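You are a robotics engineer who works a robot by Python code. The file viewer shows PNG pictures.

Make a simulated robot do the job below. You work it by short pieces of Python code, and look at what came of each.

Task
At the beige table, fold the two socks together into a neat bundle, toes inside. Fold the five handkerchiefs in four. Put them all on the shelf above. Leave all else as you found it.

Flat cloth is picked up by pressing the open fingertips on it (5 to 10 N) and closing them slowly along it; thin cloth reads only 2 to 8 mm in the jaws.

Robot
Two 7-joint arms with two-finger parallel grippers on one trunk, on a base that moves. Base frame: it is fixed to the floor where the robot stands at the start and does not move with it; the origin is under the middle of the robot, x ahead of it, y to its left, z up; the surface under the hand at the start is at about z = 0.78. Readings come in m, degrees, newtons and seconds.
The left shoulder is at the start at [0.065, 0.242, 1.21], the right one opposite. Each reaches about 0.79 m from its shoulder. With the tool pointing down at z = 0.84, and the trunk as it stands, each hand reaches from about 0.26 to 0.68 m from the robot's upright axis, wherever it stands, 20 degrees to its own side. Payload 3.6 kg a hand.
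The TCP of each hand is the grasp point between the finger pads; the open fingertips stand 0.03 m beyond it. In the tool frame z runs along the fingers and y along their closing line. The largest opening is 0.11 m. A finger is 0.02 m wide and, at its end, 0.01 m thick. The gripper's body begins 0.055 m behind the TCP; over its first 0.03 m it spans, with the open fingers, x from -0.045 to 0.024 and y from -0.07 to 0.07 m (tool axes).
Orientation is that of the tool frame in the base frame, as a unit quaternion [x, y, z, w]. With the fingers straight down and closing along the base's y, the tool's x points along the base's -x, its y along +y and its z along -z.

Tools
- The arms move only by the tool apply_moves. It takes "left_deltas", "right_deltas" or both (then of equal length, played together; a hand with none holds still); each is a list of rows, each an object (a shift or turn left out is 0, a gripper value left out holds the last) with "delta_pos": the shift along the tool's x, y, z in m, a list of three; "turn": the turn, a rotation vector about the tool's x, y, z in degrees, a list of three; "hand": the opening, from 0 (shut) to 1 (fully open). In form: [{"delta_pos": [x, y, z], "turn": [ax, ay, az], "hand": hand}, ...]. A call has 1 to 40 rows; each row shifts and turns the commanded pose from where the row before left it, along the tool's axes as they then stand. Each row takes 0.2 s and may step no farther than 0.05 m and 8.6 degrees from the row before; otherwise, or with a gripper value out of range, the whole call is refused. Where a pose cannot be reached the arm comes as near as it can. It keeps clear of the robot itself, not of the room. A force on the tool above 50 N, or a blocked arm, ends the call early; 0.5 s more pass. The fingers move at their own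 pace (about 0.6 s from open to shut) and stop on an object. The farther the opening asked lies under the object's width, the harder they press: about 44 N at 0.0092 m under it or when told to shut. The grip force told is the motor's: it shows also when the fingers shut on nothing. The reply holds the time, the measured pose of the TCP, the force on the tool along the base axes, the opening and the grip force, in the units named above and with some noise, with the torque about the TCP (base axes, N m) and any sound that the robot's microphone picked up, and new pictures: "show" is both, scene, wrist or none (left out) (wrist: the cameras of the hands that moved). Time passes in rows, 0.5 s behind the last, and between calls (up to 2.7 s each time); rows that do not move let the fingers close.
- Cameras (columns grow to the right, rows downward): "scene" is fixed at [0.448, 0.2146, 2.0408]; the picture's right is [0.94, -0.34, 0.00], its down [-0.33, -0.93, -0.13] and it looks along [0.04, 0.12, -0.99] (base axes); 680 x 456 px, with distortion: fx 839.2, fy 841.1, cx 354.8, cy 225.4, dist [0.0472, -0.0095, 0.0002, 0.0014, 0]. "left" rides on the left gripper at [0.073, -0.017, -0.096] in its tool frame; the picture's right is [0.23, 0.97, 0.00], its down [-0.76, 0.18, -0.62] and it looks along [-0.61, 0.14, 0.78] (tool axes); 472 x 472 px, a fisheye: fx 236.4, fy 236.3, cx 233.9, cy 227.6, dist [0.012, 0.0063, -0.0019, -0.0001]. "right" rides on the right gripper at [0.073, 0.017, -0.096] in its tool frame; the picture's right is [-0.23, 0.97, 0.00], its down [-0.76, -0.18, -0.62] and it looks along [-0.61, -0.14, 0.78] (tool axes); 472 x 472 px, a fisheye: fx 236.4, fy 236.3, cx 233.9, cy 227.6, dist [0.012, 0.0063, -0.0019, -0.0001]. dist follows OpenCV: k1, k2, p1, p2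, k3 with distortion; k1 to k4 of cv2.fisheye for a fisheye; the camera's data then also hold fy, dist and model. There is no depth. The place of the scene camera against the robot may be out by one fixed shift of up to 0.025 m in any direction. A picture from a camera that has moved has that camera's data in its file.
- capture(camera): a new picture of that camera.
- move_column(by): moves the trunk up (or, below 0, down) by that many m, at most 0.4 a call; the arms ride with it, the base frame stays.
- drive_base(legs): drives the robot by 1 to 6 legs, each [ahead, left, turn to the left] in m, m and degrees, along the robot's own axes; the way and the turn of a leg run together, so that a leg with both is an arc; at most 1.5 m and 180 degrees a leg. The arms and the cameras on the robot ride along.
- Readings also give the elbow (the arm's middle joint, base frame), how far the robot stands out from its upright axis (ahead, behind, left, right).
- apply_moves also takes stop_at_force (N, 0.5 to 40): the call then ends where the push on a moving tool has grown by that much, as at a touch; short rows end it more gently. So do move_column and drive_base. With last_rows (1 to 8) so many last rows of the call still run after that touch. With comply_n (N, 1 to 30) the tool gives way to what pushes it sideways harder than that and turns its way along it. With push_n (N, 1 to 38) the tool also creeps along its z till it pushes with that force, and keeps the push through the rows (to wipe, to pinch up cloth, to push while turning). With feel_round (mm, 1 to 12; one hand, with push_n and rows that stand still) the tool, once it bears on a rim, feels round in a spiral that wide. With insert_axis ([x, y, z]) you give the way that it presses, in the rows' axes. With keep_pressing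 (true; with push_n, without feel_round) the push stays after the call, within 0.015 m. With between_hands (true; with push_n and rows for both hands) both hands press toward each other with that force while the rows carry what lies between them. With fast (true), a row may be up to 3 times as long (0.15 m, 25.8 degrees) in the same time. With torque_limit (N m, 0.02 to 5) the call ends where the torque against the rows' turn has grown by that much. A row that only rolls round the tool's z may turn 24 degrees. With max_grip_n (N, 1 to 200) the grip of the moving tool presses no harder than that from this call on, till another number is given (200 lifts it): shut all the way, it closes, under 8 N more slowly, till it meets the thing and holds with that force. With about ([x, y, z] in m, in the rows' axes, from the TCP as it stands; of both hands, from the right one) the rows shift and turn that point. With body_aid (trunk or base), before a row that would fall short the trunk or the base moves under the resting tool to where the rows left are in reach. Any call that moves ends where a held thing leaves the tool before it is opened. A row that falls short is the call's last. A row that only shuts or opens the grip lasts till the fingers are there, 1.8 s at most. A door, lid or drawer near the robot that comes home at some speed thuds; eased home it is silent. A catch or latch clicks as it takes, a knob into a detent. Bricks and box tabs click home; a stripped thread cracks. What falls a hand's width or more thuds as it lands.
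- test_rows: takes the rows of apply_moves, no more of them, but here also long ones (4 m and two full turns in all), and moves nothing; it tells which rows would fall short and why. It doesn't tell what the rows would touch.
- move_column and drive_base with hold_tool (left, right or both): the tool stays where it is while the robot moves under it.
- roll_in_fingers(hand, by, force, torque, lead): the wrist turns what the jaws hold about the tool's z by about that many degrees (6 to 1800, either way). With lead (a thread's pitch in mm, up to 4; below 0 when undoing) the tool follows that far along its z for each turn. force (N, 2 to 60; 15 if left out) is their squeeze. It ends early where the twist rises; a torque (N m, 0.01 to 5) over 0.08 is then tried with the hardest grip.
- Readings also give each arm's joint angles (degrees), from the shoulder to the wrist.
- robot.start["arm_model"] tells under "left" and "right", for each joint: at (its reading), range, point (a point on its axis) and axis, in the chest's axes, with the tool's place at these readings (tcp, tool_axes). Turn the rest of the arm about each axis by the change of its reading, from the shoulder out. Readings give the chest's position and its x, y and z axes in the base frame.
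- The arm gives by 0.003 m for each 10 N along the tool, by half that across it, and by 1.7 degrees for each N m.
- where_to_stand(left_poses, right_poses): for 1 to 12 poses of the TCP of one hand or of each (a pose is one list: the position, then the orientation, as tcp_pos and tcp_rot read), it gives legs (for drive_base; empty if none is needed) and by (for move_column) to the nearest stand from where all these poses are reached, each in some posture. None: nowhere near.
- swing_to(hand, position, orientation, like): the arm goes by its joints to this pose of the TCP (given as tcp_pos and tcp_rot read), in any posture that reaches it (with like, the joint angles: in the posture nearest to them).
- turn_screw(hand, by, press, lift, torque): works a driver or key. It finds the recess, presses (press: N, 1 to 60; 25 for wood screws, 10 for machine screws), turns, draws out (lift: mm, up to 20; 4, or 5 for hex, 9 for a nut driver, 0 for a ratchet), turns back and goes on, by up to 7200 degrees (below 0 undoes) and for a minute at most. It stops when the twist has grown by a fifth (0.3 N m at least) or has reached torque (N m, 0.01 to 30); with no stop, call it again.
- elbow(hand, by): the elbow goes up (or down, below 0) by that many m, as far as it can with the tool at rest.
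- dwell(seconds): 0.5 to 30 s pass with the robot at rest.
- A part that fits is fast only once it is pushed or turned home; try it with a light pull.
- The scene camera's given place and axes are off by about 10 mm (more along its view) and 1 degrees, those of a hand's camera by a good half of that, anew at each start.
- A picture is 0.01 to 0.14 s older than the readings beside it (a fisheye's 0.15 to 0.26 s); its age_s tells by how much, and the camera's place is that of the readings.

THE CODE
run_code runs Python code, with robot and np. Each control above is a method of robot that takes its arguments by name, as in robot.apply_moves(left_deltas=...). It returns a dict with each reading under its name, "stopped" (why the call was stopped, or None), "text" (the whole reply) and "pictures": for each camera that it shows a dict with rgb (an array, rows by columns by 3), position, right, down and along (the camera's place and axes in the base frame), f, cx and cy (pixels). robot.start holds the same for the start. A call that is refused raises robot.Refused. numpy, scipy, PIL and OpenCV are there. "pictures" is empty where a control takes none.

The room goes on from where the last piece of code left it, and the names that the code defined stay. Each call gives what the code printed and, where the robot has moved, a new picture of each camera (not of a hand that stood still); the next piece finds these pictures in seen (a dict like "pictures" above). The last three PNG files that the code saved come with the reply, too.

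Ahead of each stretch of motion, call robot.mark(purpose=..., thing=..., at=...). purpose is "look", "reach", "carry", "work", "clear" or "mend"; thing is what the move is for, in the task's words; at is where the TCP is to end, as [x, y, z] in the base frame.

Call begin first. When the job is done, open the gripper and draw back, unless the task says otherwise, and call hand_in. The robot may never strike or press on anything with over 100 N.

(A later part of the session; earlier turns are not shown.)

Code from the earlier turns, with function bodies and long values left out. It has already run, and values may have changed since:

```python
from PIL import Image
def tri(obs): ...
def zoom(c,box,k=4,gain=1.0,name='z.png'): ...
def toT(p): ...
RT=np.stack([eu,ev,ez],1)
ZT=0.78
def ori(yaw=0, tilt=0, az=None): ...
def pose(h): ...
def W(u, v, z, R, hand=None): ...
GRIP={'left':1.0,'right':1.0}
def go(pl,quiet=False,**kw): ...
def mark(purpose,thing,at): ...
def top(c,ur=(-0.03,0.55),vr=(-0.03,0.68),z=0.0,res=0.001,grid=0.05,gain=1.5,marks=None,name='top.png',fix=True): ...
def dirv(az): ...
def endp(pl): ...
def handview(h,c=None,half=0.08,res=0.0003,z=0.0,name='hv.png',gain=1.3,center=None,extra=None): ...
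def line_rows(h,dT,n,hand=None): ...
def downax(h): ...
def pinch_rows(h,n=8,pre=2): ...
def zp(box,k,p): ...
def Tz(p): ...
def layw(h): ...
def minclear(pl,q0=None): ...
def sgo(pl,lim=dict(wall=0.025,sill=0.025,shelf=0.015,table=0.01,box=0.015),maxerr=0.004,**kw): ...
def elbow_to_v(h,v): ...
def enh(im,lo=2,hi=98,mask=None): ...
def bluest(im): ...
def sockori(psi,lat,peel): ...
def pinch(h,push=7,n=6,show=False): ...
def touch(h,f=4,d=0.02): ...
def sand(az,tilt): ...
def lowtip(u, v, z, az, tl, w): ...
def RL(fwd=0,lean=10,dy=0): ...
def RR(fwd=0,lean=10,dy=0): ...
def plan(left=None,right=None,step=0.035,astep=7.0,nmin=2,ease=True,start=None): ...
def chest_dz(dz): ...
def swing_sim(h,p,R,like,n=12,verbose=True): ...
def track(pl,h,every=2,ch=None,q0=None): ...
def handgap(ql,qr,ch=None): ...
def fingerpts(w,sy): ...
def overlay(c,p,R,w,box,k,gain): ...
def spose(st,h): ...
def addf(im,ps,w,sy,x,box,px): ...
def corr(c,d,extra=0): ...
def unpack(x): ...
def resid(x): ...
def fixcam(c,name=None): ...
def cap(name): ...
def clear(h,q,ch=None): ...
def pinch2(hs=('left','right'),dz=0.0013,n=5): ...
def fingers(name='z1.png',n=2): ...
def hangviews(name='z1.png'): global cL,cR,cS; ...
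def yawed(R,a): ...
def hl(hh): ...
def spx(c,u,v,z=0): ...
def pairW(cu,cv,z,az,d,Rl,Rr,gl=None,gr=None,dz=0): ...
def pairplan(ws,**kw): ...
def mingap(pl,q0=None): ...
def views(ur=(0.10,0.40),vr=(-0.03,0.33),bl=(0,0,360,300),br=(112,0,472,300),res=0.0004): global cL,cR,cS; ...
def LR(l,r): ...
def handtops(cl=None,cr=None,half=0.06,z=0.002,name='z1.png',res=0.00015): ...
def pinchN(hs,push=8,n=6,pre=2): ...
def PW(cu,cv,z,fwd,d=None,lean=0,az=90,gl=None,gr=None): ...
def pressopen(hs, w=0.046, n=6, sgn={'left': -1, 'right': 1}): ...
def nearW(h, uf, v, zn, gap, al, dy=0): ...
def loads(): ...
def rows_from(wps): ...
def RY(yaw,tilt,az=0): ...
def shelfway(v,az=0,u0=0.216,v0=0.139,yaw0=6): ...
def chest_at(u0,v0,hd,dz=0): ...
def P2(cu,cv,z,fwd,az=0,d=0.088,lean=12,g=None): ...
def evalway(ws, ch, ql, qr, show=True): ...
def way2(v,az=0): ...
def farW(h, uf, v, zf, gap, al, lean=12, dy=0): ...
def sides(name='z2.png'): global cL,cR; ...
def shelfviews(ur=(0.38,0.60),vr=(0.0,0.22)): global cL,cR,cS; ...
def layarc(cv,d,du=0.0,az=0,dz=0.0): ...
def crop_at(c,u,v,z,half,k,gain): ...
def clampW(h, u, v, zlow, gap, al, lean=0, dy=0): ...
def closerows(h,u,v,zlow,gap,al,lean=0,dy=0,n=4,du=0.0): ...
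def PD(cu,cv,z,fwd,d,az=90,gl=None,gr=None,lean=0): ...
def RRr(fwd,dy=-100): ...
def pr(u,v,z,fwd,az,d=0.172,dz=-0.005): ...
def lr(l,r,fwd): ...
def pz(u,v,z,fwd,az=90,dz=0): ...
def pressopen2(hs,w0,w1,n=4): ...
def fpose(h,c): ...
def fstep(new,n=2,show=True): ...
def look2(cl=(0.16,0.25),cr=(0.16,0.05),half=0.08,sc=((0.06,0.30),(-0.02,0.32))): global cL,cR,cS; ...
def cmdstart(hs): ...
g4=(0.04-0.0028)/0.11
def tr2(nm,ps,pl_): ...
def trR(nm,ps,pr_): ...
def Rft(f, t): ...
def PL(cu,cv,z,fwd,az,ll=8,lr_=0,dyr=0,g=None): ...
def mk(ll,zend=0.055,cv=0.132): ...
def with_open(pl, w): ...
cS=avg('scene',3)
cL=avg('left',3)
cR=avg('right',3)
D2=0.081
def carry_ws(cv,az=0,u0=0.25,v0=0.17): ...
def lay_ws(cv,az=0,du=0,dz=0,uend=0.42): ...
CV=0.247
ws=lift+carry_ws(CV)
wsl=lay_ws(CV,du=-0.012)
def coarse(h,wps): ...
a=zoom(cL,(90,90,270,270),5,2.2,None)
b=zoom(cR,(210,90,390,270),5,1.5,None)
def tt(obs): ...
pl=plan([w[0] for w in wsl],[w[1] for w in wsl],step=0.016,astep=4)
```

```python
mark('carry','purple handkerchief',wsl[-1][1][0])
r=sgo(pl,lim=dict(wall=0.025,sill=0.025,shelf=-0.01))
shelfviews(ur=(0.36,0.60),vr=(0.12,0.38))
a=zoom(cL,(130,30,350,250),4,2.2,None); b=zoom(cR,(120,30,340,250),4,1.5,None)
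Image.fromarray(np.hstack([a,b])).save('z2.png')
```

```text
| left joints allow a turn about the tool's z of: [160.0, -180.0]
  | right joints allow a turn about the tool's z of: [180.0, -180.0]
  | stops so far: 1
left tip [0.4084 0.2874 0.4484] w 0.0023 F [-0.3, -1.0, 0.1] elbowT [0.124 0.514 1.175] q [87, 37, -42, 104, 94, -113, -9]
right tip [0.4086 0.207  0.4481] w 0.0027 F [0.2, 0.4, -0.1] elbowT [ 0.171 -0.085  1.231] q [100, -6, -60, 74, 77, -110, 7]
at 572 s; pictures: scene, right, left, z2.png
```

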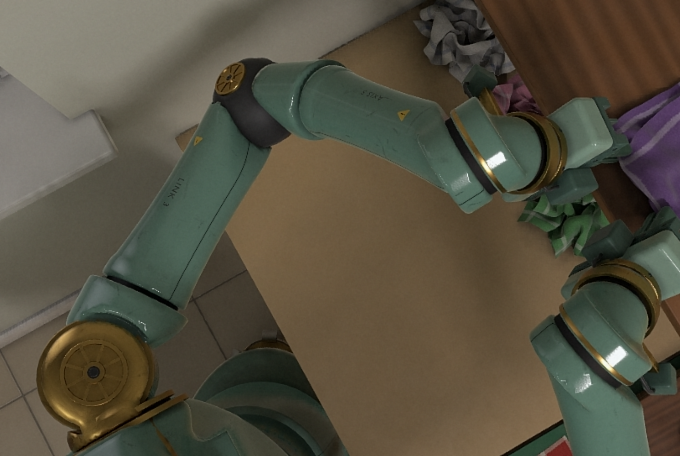

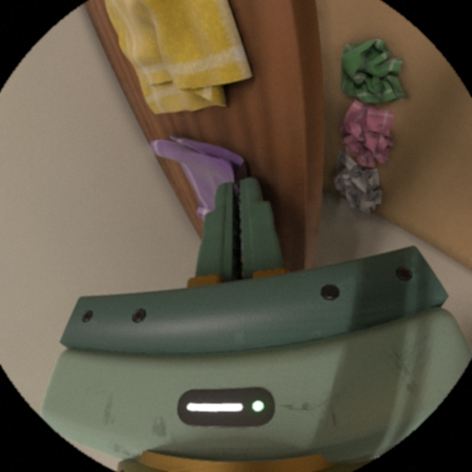

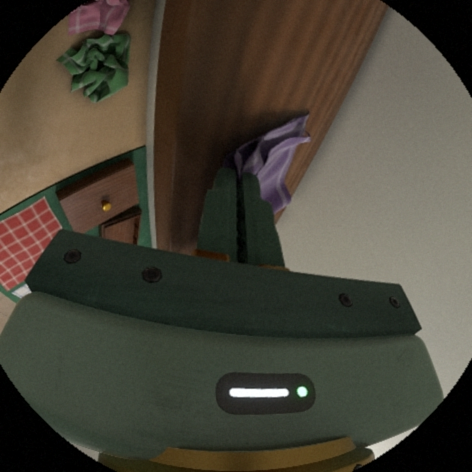

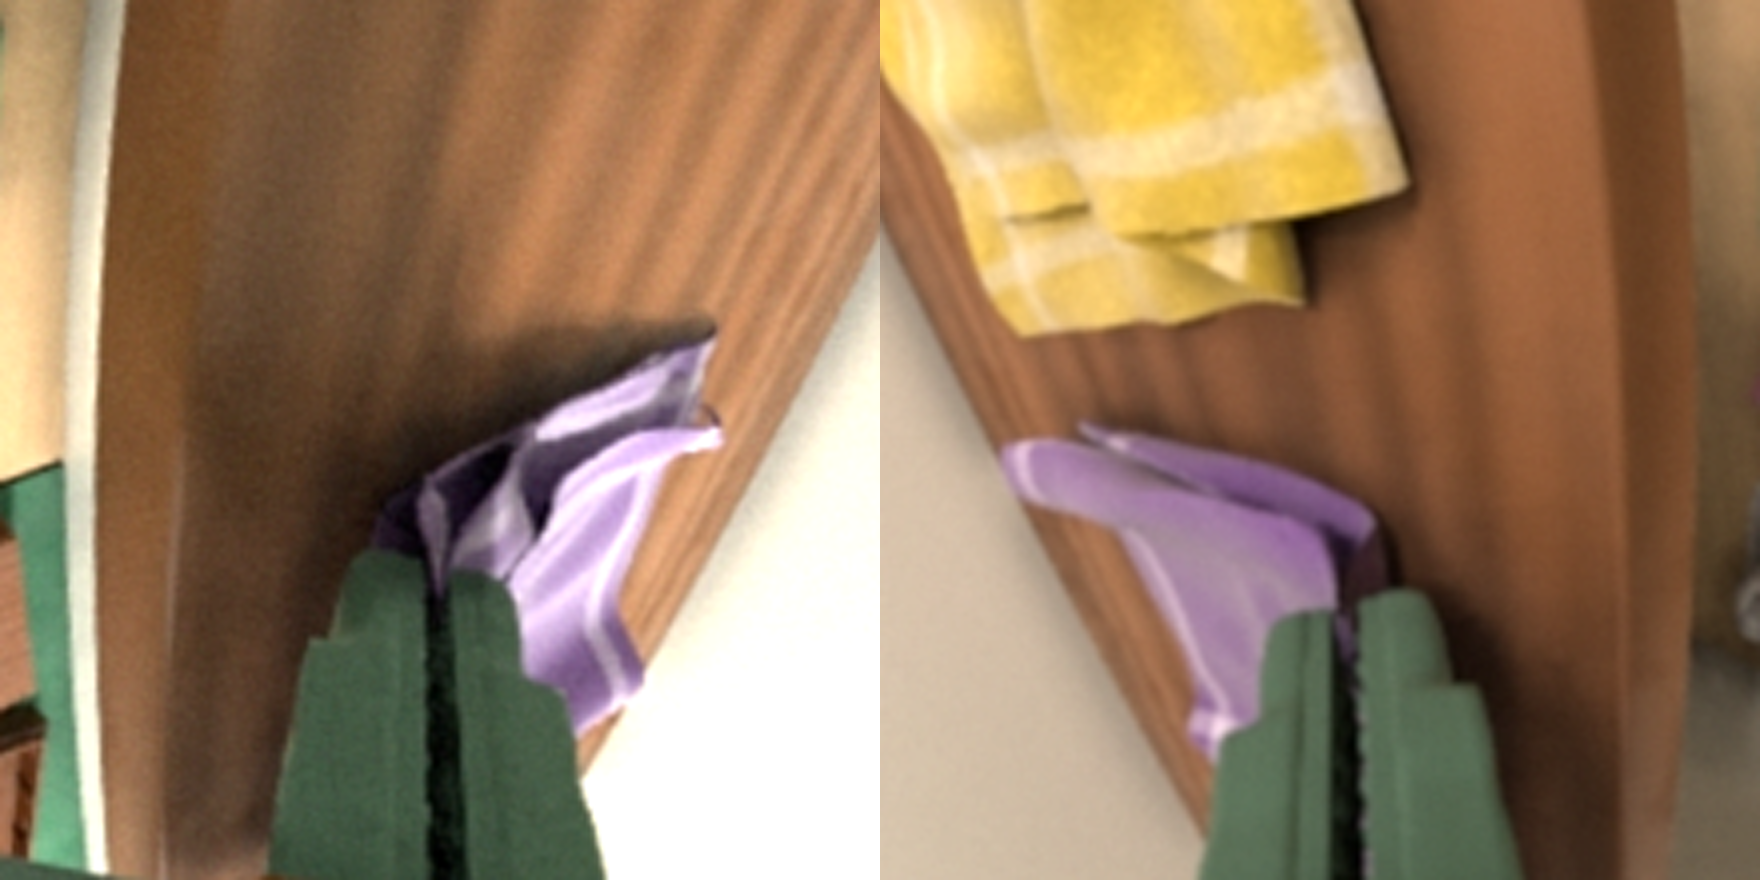

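```python
wr=[P2(0.407,CV,0.452,49,0,d=D2,lean=13,g=0.12),P2(0.398,CV,0.458,49,0,d=D2,lean=13,g=0.2),P2(0.372,CV,0.482,49,0,d=D2+0.004,lean=13,g=0.2),P2(0.345,CV-0.01,0.505,47,0,d=D2+0.02,lean=12,g=0.2)]
pl=plan([w[0] for w in wr],[w[1] for w in wr],step=0.014,astep=5)
print(len(pl['left']['rows']),minclear(pl),[round(x.get('hand',-1),2) for x in pl['left']['rows']], np.round([np.linalg.norm(x['delta_pos']) for x in pl['left']['rows']],4))
print(GRIP)
```

```text
8 ({'wall': (0.05, 'upper', 'left'), 'sill': (0.143, 'upper', 'left'), 'shelf': (0.045, 'finger', 'left'), 'box': (0.355, 'upper', 'right'), 'table': (0.323, 'upper', 'left')}, np.float64(8.144182129346868e-05)) [0.13, 0.2, 0.2, 0.2, 0.2, 0.2, 0.2, 0.2] [0.005  0.0115 0.0143 0.0142 0.0133 0.0128 0.0099 0.0048]
{'left': 0.0, 'right': 0.0}
at 572 s; pictures: none, as the robot has not moved
```

```python
def release_ws(cv,u=0.408,z=0.448,az=0,t=49):
    return [P2(u-0.010,cv,z+0.010,t,az,d=D2,lean=13),P2(u-0.036,cv,z+0.034,t,az,d=D2+0.004,lean=13),P2(u-0.063,cv-0.01,z+0.057,t-2,az,d=D2+0.02,lean=12)]
def slowopen(pl,w=0.2,up=0.004,n=2):
    for h,d in pl.items():
        R=d['R'][0]; dp=R.T@np.array([0,0,up/n])
        d['rows']=[{'delta_pos':[float(x) for x in dp],'turn':[0,0,0],'hand':float(w)} for _ in range(n)]+d['rows']
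        d['g']=np.full(len(d['g']),w)
    return pl
wr=release_ws(CV)
st={h:(pose(h)[0]+np.array([0,0,0.004]),pose(h)[1]) for h in ('left','right')}
pl=plan([w[0] for w in wr],[w[1] for w in wr],step=0.02,astep=5,start=st)
print(minclear(pl))
pl=slowopen(pl)
mark('clear','purple handkerchief',wr[-1][1][0])
r=go(pl)
shelfviews(ur=(0.36,0.60),vr=(0.02,0.34))
a=zoom(cL,(130,30,350,250),4,2.2,None); b=zoom(cR,(120,30,340,250),4,1.5,None)
Image.fromarray(np.hstack([a,b])).save('z2.png')
```

```text
({'wall': (0.05, 'upper', 'left'), 'sill': (0.145, 'upper', 'left'), 'shelf': (0.052, 'finger', 'left'), 'box': (0.358, 'upper', 'right'), 'table': (0.326, 'upper', 'left')}, np.float64(0.00016399872163483554))
  | left joints allow a turn about the tool's z of: [190.0, -170.0]
  | right joints allow a turn about the tool's z of: [150.0, -190.0]
  | stops so far: 1
left tip [0.3453 0.288  0.5043] w 0.0223 F [-0.2, -0.5, -0.2] elbowT [0.111 0.532 1.236] q [101, 41, -47, 109, 112, -123, 5]
right tip [0.3443 0.1863 0.5045] w 0.0217 F [0.2, 0.8, -0.3] elbowT [ 0.166 -0.102  1.274] q [108, -2, -58, 84, 96, -127, 23]
at 574 s; pictures: scene, right, left, z2.png
```

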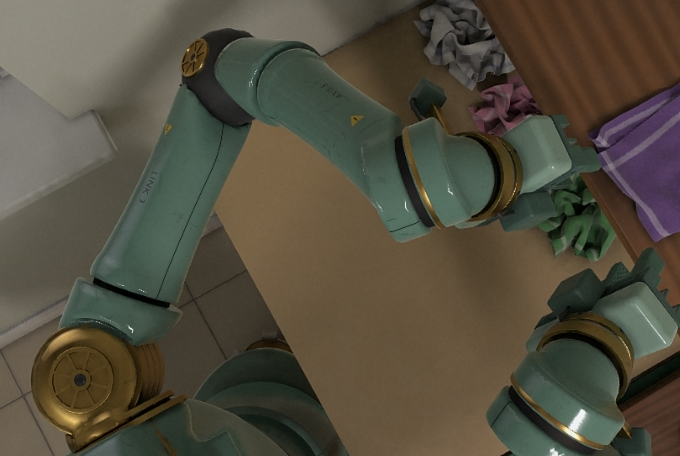

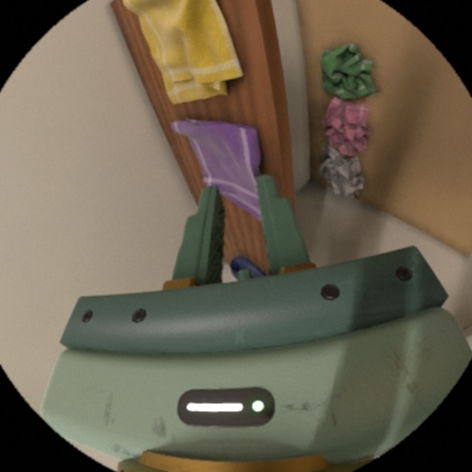

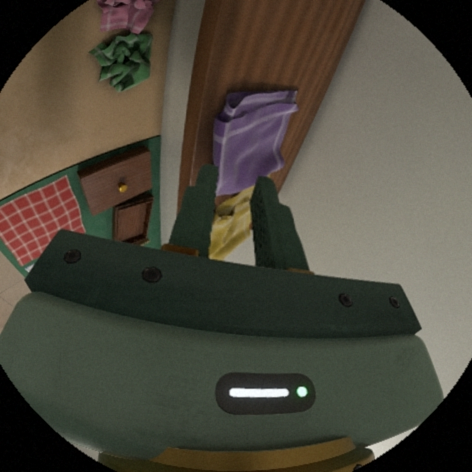

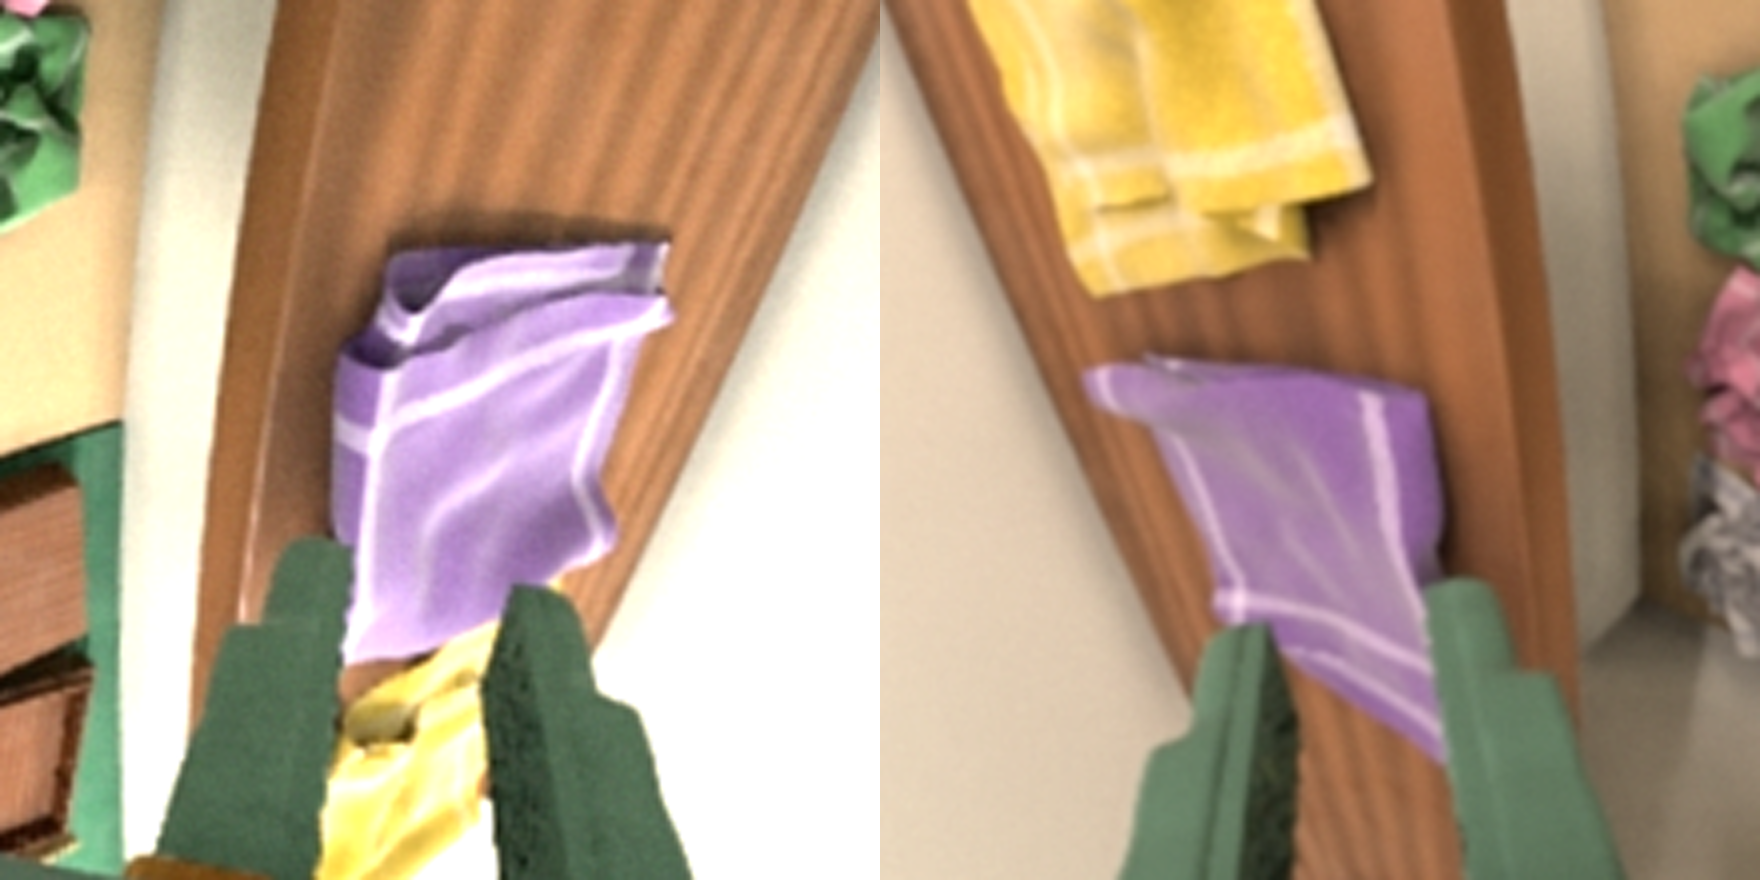

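View z1.png

```text
The path z1.png is not an absolute path, it should start with `/`. Maybe you meant /z1.png?
```

```python
import os; print(os.getcwd())
a=top(cL,(0.36,0.60),(0.02,0.36),z=0.44,res=0.0004,grid=0.02,gain=1.7,name=None,fix=False); b=top(cR,(0.36,0.60),(0.02,0.36),z=0.44,res=0.0004,grid=0.02,gain=1.5,name=None,fix=False)
c=top(cS,(0.36,0.60),(0.02,0.36),z=0.44,res=0.0004,grid=0.02,gain=1.5,name=None)
Image.fromarray(np.vstack([np.hstack([a,b]),np.hstack([c,c*0])])).save('y1.png')
```

```text
/workdir/runs/start0
at 574 s; pictures: y1.png
```

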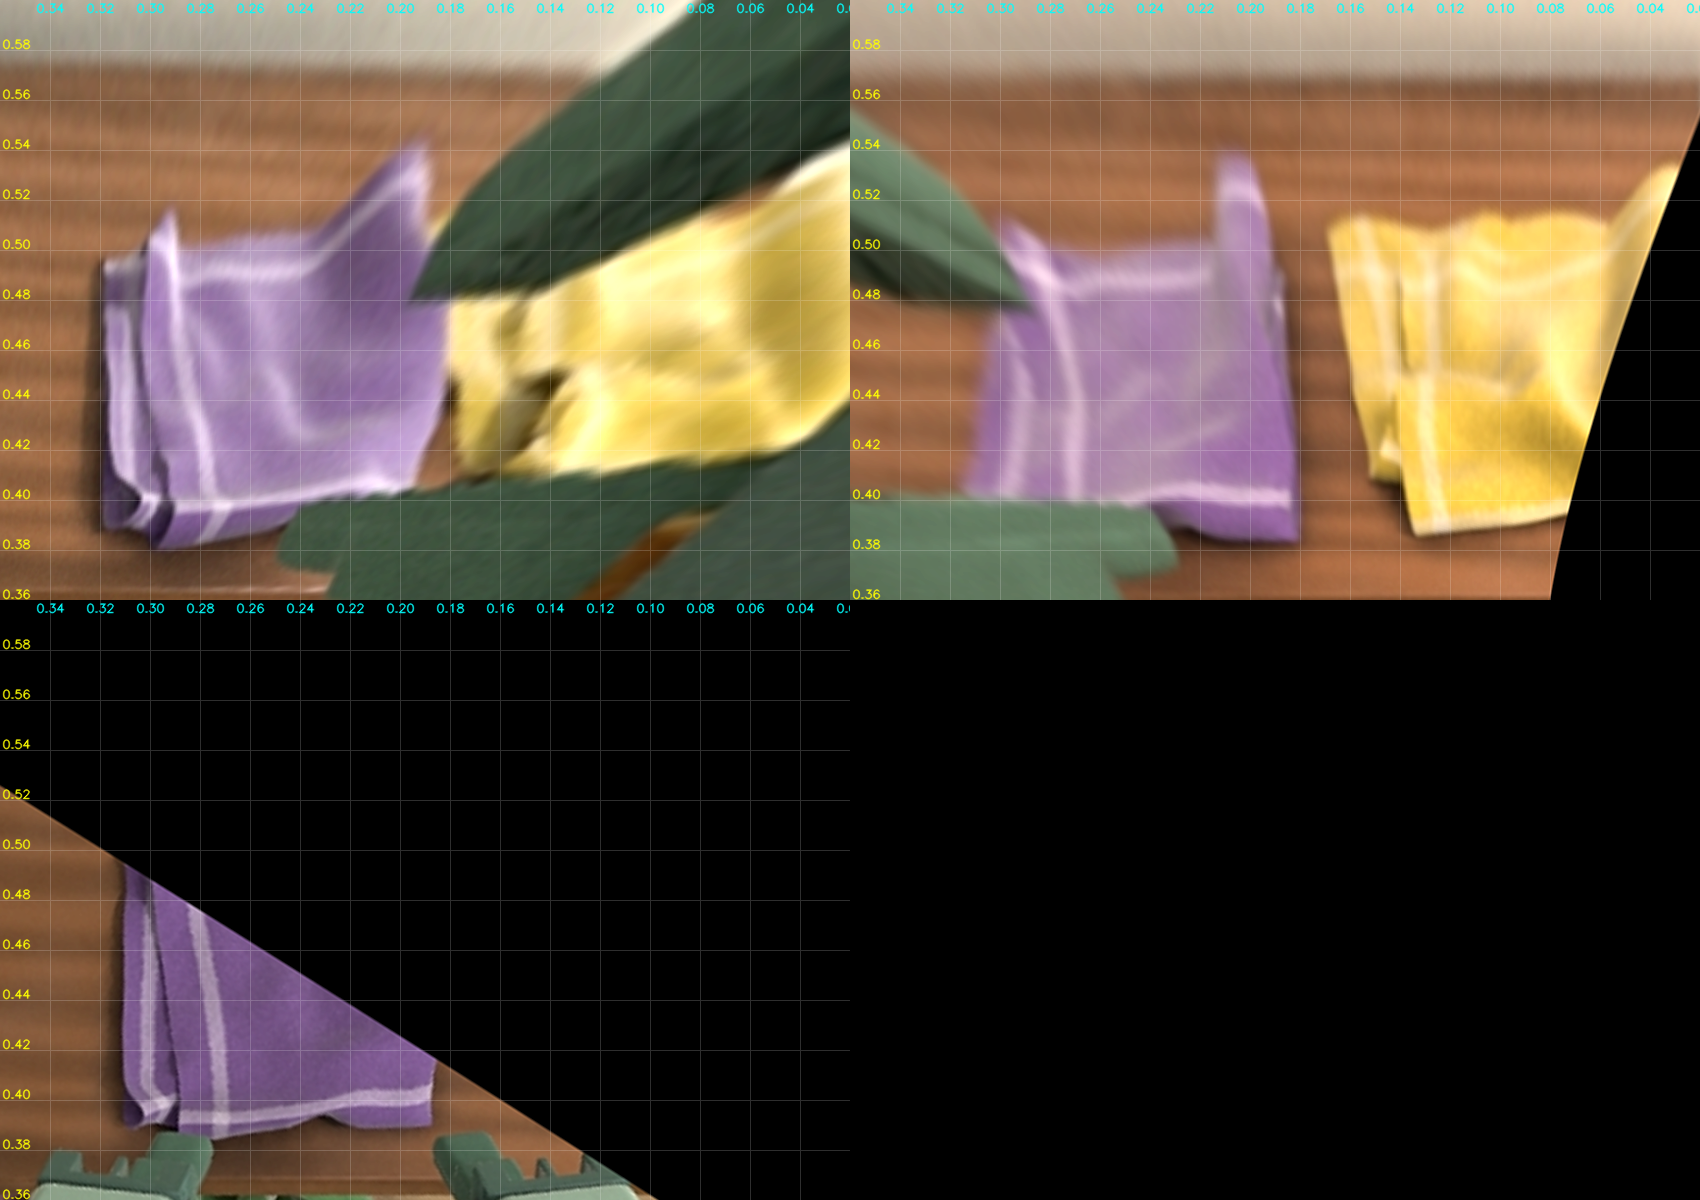

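```python
c0=dict(cS); c0['rgb']=np.array(Image.open('z3.png'))
a=top(c0,(0.34,0.56),(0.16,0.66),z=0.005,res=0.0003,grid=0.02,gain=2.0,name='y1.png')
```

```text
at 574 s; pictures: y1.png
```

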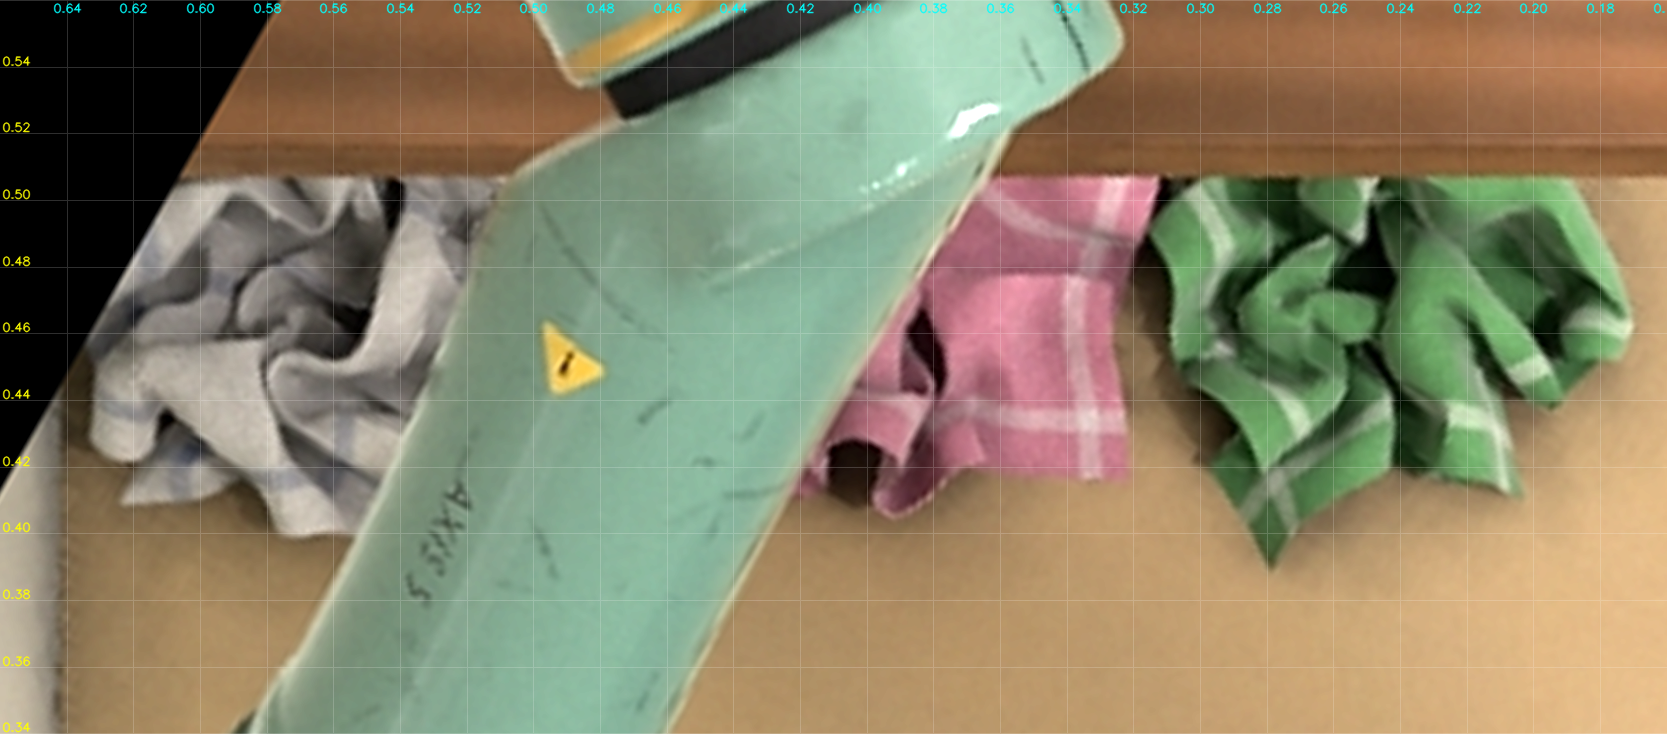

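```python
wl=[W(0.29,0.27,0.47,RL(42,12)),W(0.265,0.265,0.34,RL(32,10)),W(0.27,0.275,0.19,RL(18,8)),W(0.345,0.29,0.06,RL(12,5),g4)]
wr_=[W(0.29,0.15,0.47,RR(42,12)),W(0.265,0.13,0.34,RR(32,10)),W(0.27,0.13,0.19,RR(18,10)),W(0.345,0.16,0.06,RR(14,12),g4)]
pl=plan(wl,wr_,step=0.045,astep=8)
print(len(pl['left']['rows']),minclear(pl),mingap(pl))
track(pl,'left',2); track(pl,'right',4)
```

```text
13 ({'wall': (0.021, 'upper', 'left'), 'sill': (0.056, 'upper', 'left'), 'shelf': (0.066, 'finger', 'left'), 'box': (0.116, 'cam', 'right'), 'table': (0.12, 'body', 'right')}, np.float64(5.5066802361818084e-05)) (0.048, 'body', 'body')
0 [ 101.   41.  -47.  109.  112. -123.    5.] [0.111 0.531 1.235] 0.168 0.049 0.0
2 [ 103.   44.  -51.  117.  120. -124.   16.] [0.1   0.544 1.243] 0.167 0.036 0.0
4 [  97.   47.  -55.  127.  119. -122.   22.] [0.093 0.555 1.217] 0.146 0.025 0.0
6 [  85.   48.  -58.  130.  111. -118.   21.] [0.088 0.559 1.168] 0.111 0.021 0.0
8 [  73.   48.  -60.  125.  104. -114.   15.] [0.078 0.556 1.12 ] 0.08 0.024 0.0
10 [  64.   45.  -61.  115.   94. -109.    5.] [0.07  0.544 1.079] 0.056 0.036 0.0
12 [  59.   37.  -61.   96.   87. -102.   -9.] [0.08  0.511 1.05 ] 0.068 0.069 0.0
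0 [ 108.   -3.  -58.   84.   96. -127.   23.] [ 0.166 -0.102  1.274] 0.53 0.439 0.0
4 [ 104.   10.  -65.  109.  113. -131.   44.] [ 0.172 -0.17   1.246] 0.504 0.488 0.0
8 [  79.   12.  -70.  107.   99. -123.   35.] [ 0.162 -0.179  1.113] 0.472 0.491 0.0
12 [ 63.   4. -66.  78.  75. -99.   1.] [ 0.127 -0.135  1.032] 0.488 0.47 0.0
at 574 s; pictures: none, as the robot has not moved
```

```python
wl=[W(0.295,0.25,0.47,RL(42,10)),W(0.27,0.235,0.34,RL(32,8)),W(0.28,0.25,0.19,RL(19,5)),W(0.345,0.29,0.06,RL(12,3),g4)]
wr_=[W(0.295,0.125,0.47,RR(42,12)),W(0.27,0.10,0.34,RR(32,12)),W(0.28,0.11,0.19,RR(19,12)),W(0.345,0.16,0.06,RR(14,14),g4)]
pl=plan(wl,wr_,step=0.045,astep=8)
print(len(pl['left']['rows']),minclear(pl),mingap(pl))
mark('reach','green handkerchief',wl[-1][0])
r=sgo(pl)
look2(cl=(0.44,0.25),cr=(0.44,0.23),half=0.08,sc=((0.34,0.54),(0.12,0.36)))
Image.fromarray(np.hstack([zoom(cL,(200,60,400,260),4.5,2.0,None),zoom(cR,(60,80,260,280),4.5,1.7,None)])).save('z2.png')
```

```text
14 ({'wall': (0.049, 'upper', 'left'), 'sill': (0.076, 'upper', 'left'), 'shelf': (0.066, 'finger', 'left'), 'box': (0.111, 'cam', 'right'), 'table': (0.119, 'body', 'right')}, np.float64(4.039450201783478e-05)) (0.048, 'body', 'body')
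  | left joints allow a turn about the tool's z of: [160.0, -180.0]
  | right joints allow a turn about the tool's z of: [190.0, -170.0]
  | stops so far: 1
left tip [0.3454 0.289  0.0603] w 0.0356 F [-0.1, 0.0, 0.0] elbowT [0.09  0.501 1.051] q [62, 35, -64, 92, 85, -100, -11]
right tip [0.3461 0.1612 0.0611] w 0.0359 F [0.0, -0.3, 0.5] elbowT [ 0.13  -0.131  1.034] q [64, 3, -67, 73, 74, -92, -4]
at 578 s; pictures: scene, right, left, z1.png, top.png, z2.png
```

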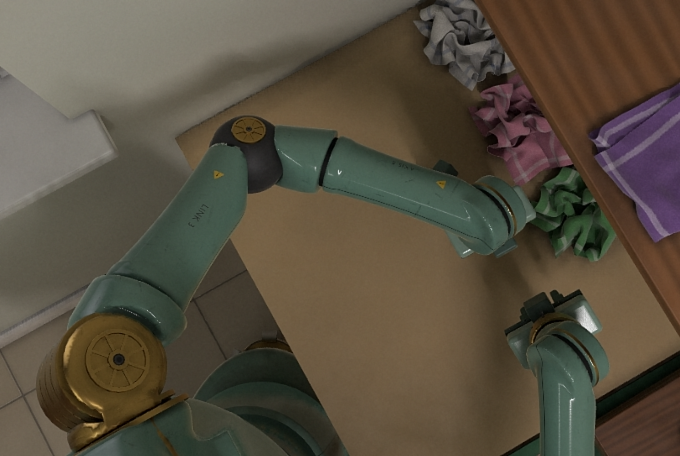

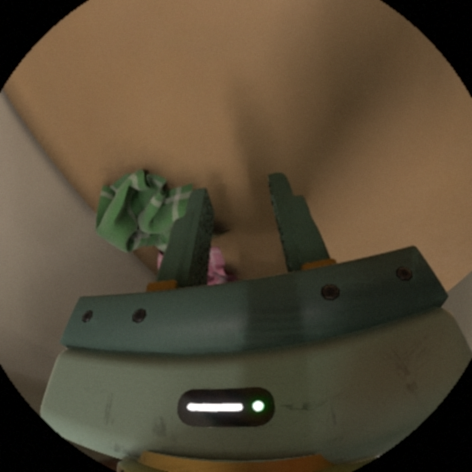

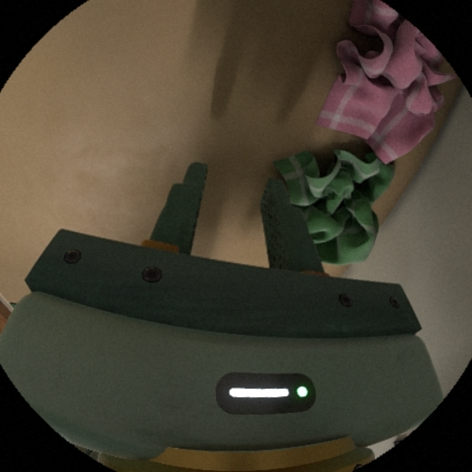

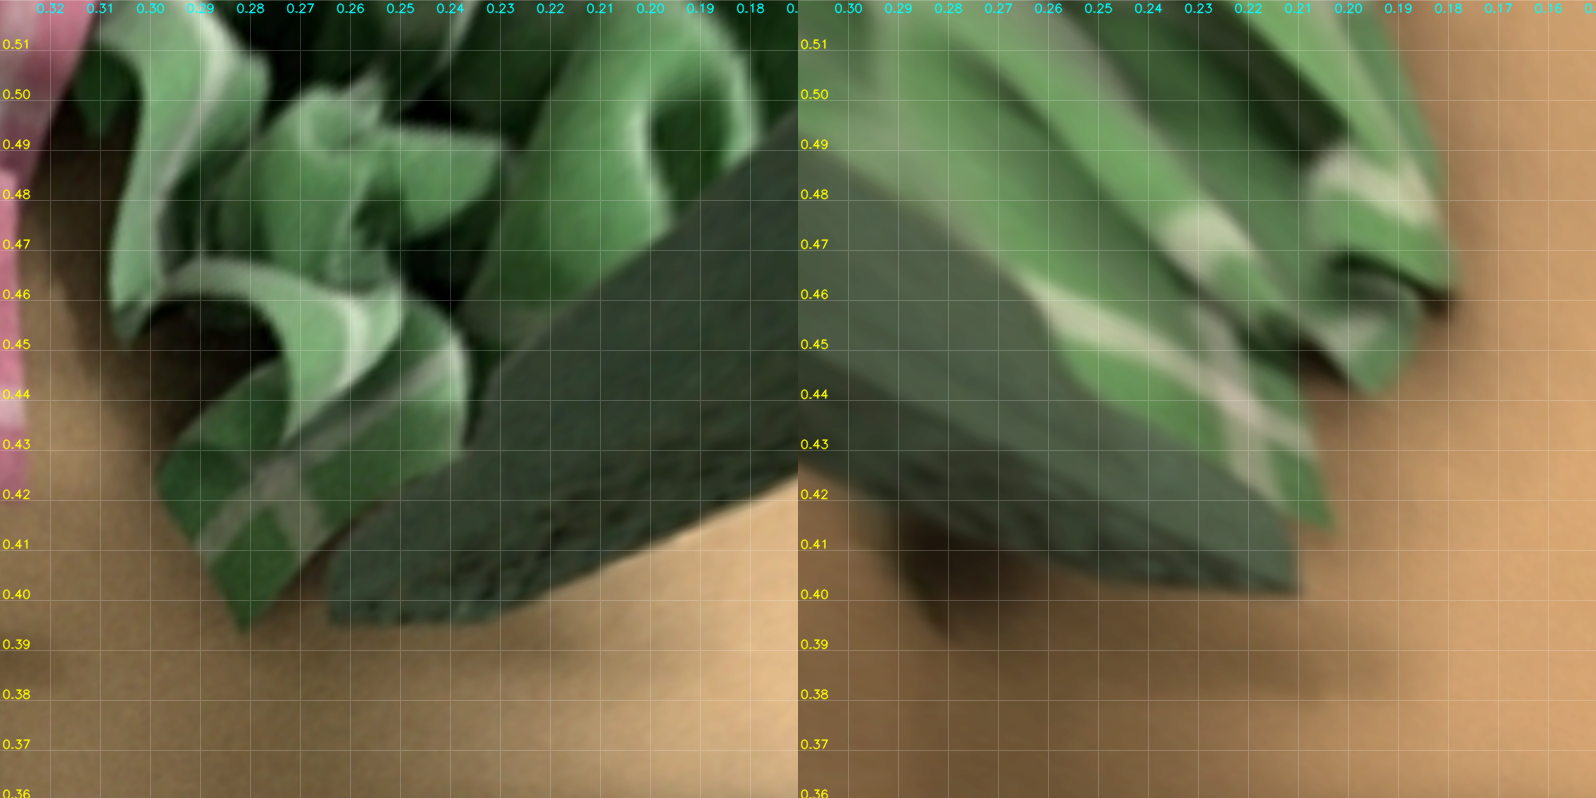

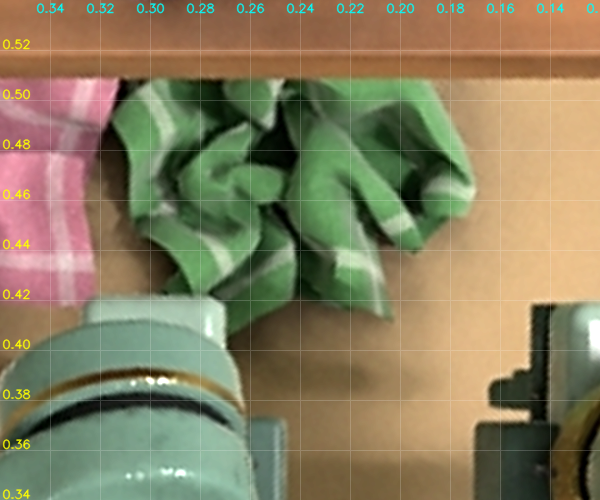

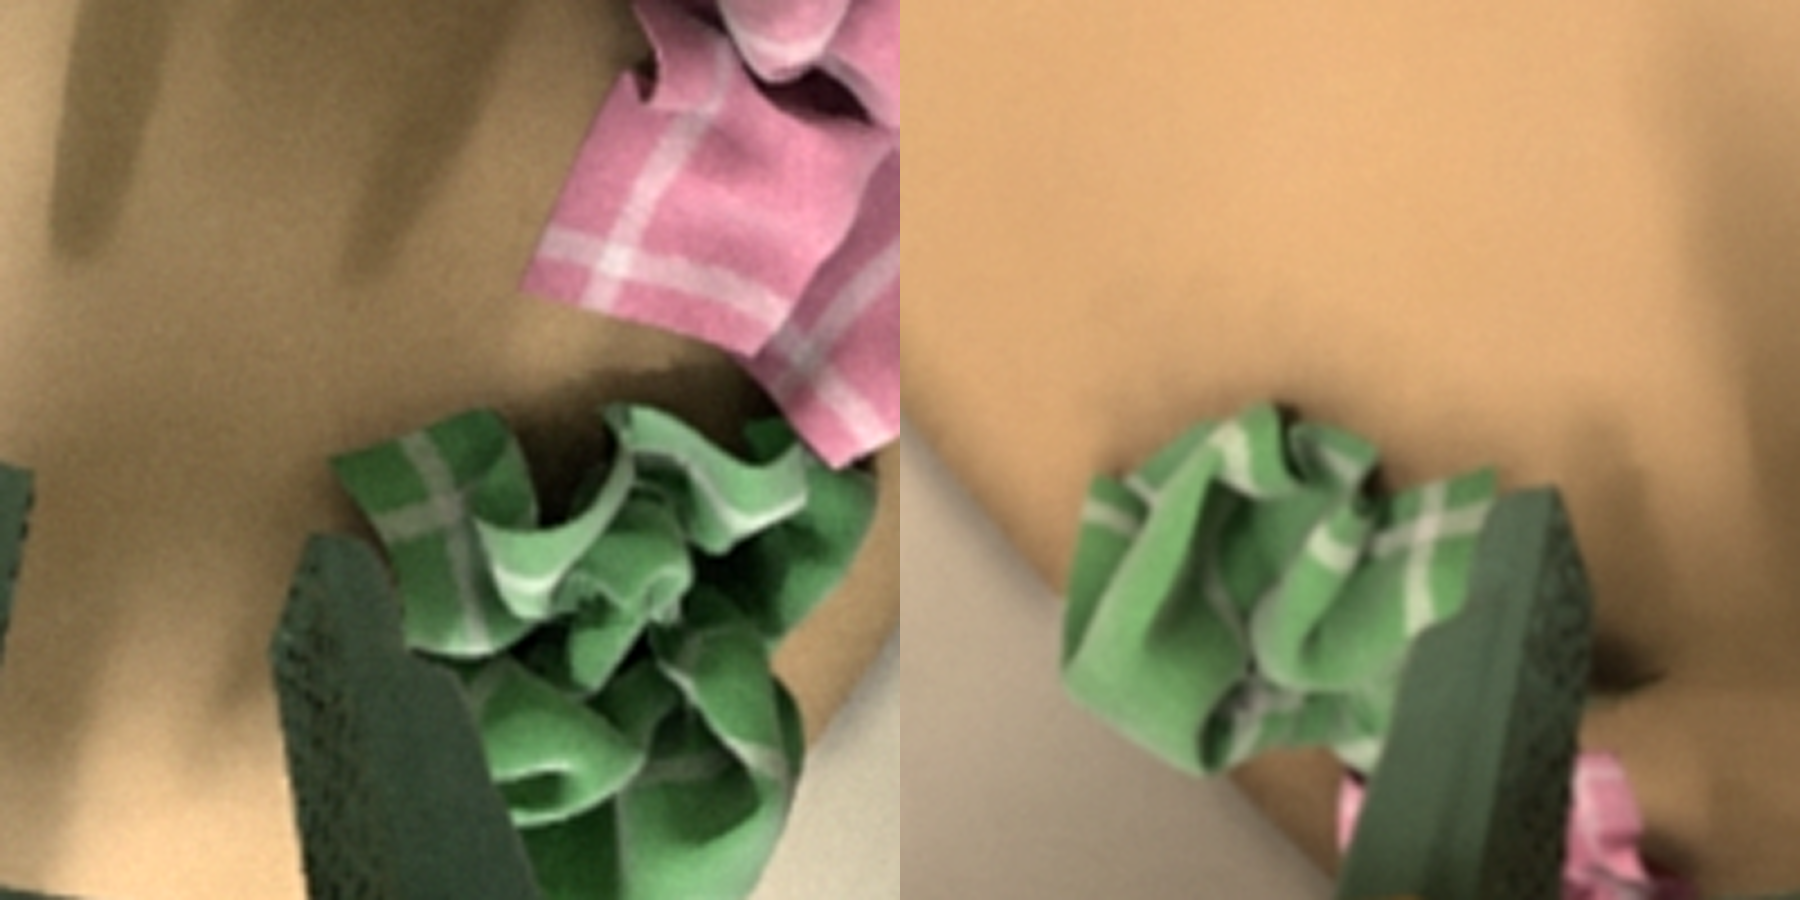

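```python
a=top(c0,(0.38,0.48),(0.18,0.32),z=0.0,res=0.00015,grid=0.01,gain=2.2,name=None,fix=False)
b=top(cL,(0.38,0.48),(0.18,0.32),z=0.0,res=0.00015,grid=0.01,gain=2.4,name=None,fix=False)
c=top(cR,(0.38,0.48),(0.18,0.32),z=0.0,res=0.00015,grid=0.01,gain=1.8,name=None,fix=False)
d=top(cS,(0.38,0.48),(0.18,0.32),z=0.0,res=0.00015,grid=0.01,gain=2.2,name=None,fix=False)
Image.fromarray(np.vstack([np.hstack([a,d]),np.hstack([b,c])])).save('y1.png')
for c in (cS,cL,cR): print(Tz(c['position']).round(3))
```

```text
[0.093 0.255 1.247]
[0.305 0.363 0.179]
[0.307 0.06  0.16 ]
at 578 s; pictures: y1.png
```

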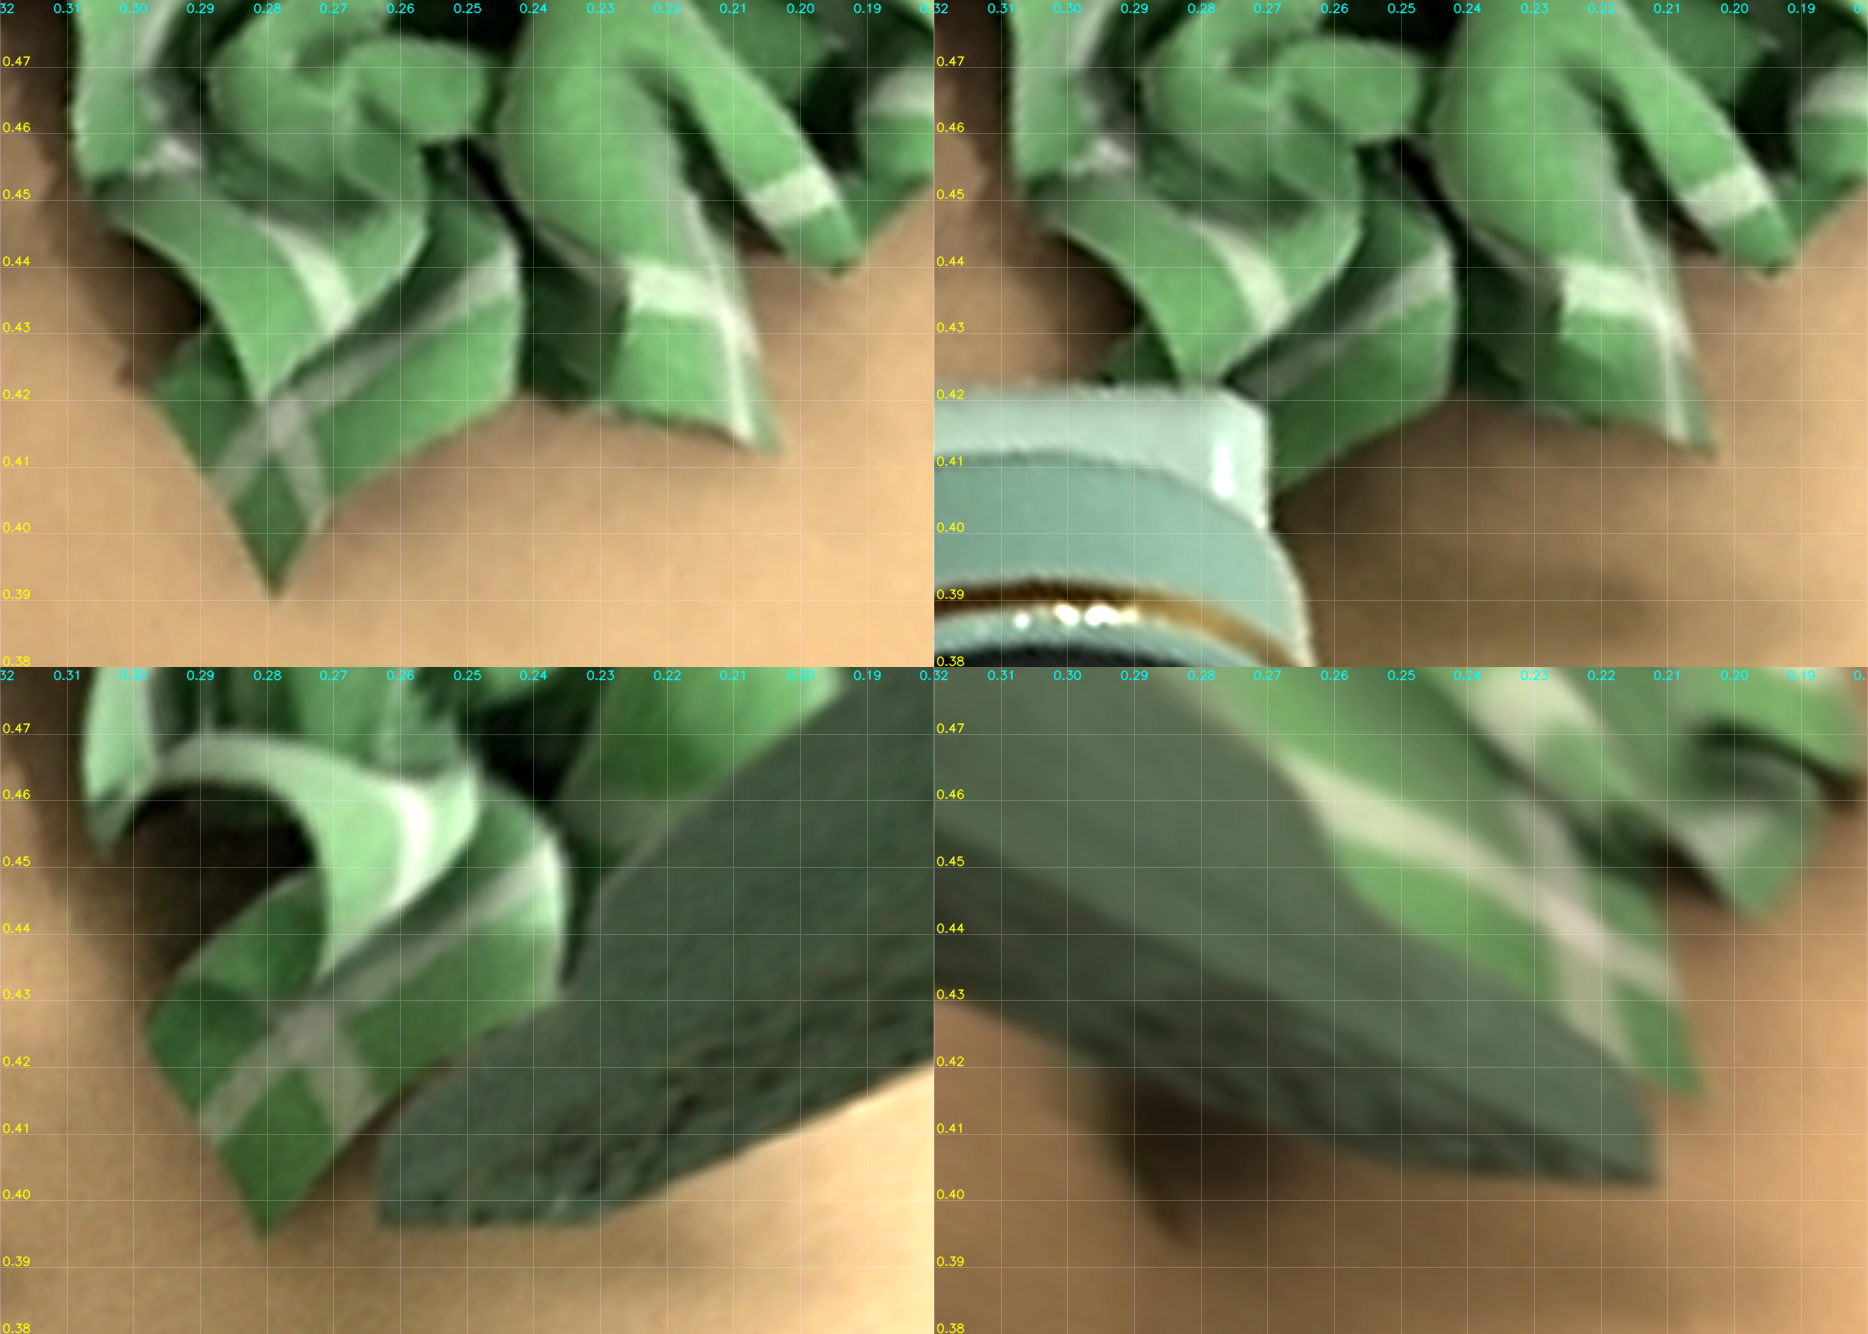

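```python
def g3d(*obs):
    return tt([(c,spx(c,*uv)) for c,uv in obs])
for n,s,l in [('tip',(0.390,0.279),(0.394,0.2805)),('cross',(0.4165,0.278),(0.4255,0.274)),('near@stripe',(0.403,0.2715),(0.412,0.2665)),('left@stripe',(0.406,0.287),(0.411,0.289)),('left knee',(0.422,0.297),(0.425,0.298)),('near knee',(0.420,0.243),(0.4315,0.236)),('overhang',(0.419,0.2805),(0.433,0.272)),('stripe end',(0.439,0.243),(0.451,0.237))]:
    print('A',n,g3d((cS,s),(cL,l)))
for n,s,l in [('tip',(0.412,0.203),(0.415,0.205)),('cross',(0.433,0.211),(0.441,0.2235)),('ridge@stripe',(0.437,0.225),(0.461,0.263)),('near ridge',(0.418,0.227),(0.445,0.256)),('side@stripe',(0.428,0.207),(0.432,0.209)),('near@stripe',(0.414,0.209),(0.422,0.220)),('next fold',(0.439,0.195),(0.443,0.198))]:
    print('B',n,g3d((cS,s),(cR,l)))
```

```text
A tip (array([0.3917, 0.28  , 0.0006]), array([0.002, 0.002]))
A cross (array([0.415 , 0.2792, 0.0127]), array([0.0021, 0.0021]))
A near@stripe (array([0.4018, 0.2727, 0.0133]), array([0.0023, 0.0023]))
A left@stripe (array([0.4076, 0.2885, 0.002 ]), array([0.0025, 0.0025]))
A left knee (array([0.4224, 0.298 , 0.0022]), array([0.0013, 0.0013]))
A near knee (array([0.4189, 0.2447, 0.0139]), array([0.0028, 0.0028]))
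A overhang (array([0.4153, 0.2817, 0.0217]), array([0.0024, 0.0024]))
A stripe end (array([0.4377, 0.2449, 0.013 ]), array([0.0028, 0.0028]))
B tip (array([0.4123, 0.2028, 0.0025]), array([0.0009, 0.0009]))
B cross (array([0.4303, 0.2113, 0.012 ]), array([0.0006, 0.0006]))
B ridge@stripe (array([0.4304, 0.2251, 0.0299]), array([0.0017, 0.0017]))
B near ridge (array([0.4168, 0.2252, 0.0255]), array([0.0057, 0.0057]))
B side@stripe (array([0.4285, 0.2066, 0.0028]), array([0.0013, 0.0013]))
B near@stripe (array([0.4125, 0.209 , 0.0111]), array([0.0014, 0.0014]))
B next fold (array([0.4388, 0.1948, 0.0039]), array([0.0009, 0.0009]))
at 578 s; pictures: none, as the robot has not moved
```

```python
RA=ori(-8,28)
gA=0.046/0.11
tA=np.array([0.411,0.277,0.0062])
fA=RT.T@RA[:,2]
pre=tA-0.035*fA
wl=[W(0.355,0.288,0.055,ori(-45,20,-5),gA),W(*pre,RA,gA)]
wr_=[W(0.345,0.11,0.06,RR(14,14))]
pl=plan(wl,wr_,step=0.03,astep=8)
print(pre,len(pl['left']['rows']),minclear(pl),mingap(pl)); track(pl,'left',3)
pl2=plan(wl+[W(*tA,RA,gA)],None); print(minclear(pl2))
```

```text
[0.39472841 0.27928682 0.03710317] 12 ({'wall': (0.077, 'upper', 'left'), 'sill': (0.069, 'upper', 'left'), 'shelf': (0.092, 'fore', 'left'), 'box': (0.094, 'cam', 'right'), 'table': (0.094, 'cam', 'left')}, np.float64(0.0001281974805162147)) (0.055, 'body', 'body')
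0 [  62.   35.  -64.   91.   85. -100.  -11.] [0.09  0.5   1.051] 0.08 0.08 0.0
3 [ 60.  35. -63.  93.  81. -99.   8.] [0.085 0.503 1.046] 0.076 0.077 0.0
6 [ 57.  35. -62.  95.  74. -97.  32.] [0.079 0.502 1.036] 0.071 0.078 0.0
9 [ 54.  33. -59.  93.  66. -92.  51.] [0.073 0.493 1.022] 0.071 0.087 0.0
12 [ 52.  30. -56.  88.  59. -85.  63.] [0.07  0.48  1.008] 0.077 0.1 0.0001
({'wall': (0.077, 'upper', 'left'), 'sill': (0.066, 'upper', 'left'), 'shelf': (0.092, 'fore', 'left'), 'box': (0.228, 'body', 'left'), 'table': (0.063, 'cam', 'left')}, np.float64(4.3876046460084584e-05))
at 578 s; pictures: none, as the robot has not moved
```

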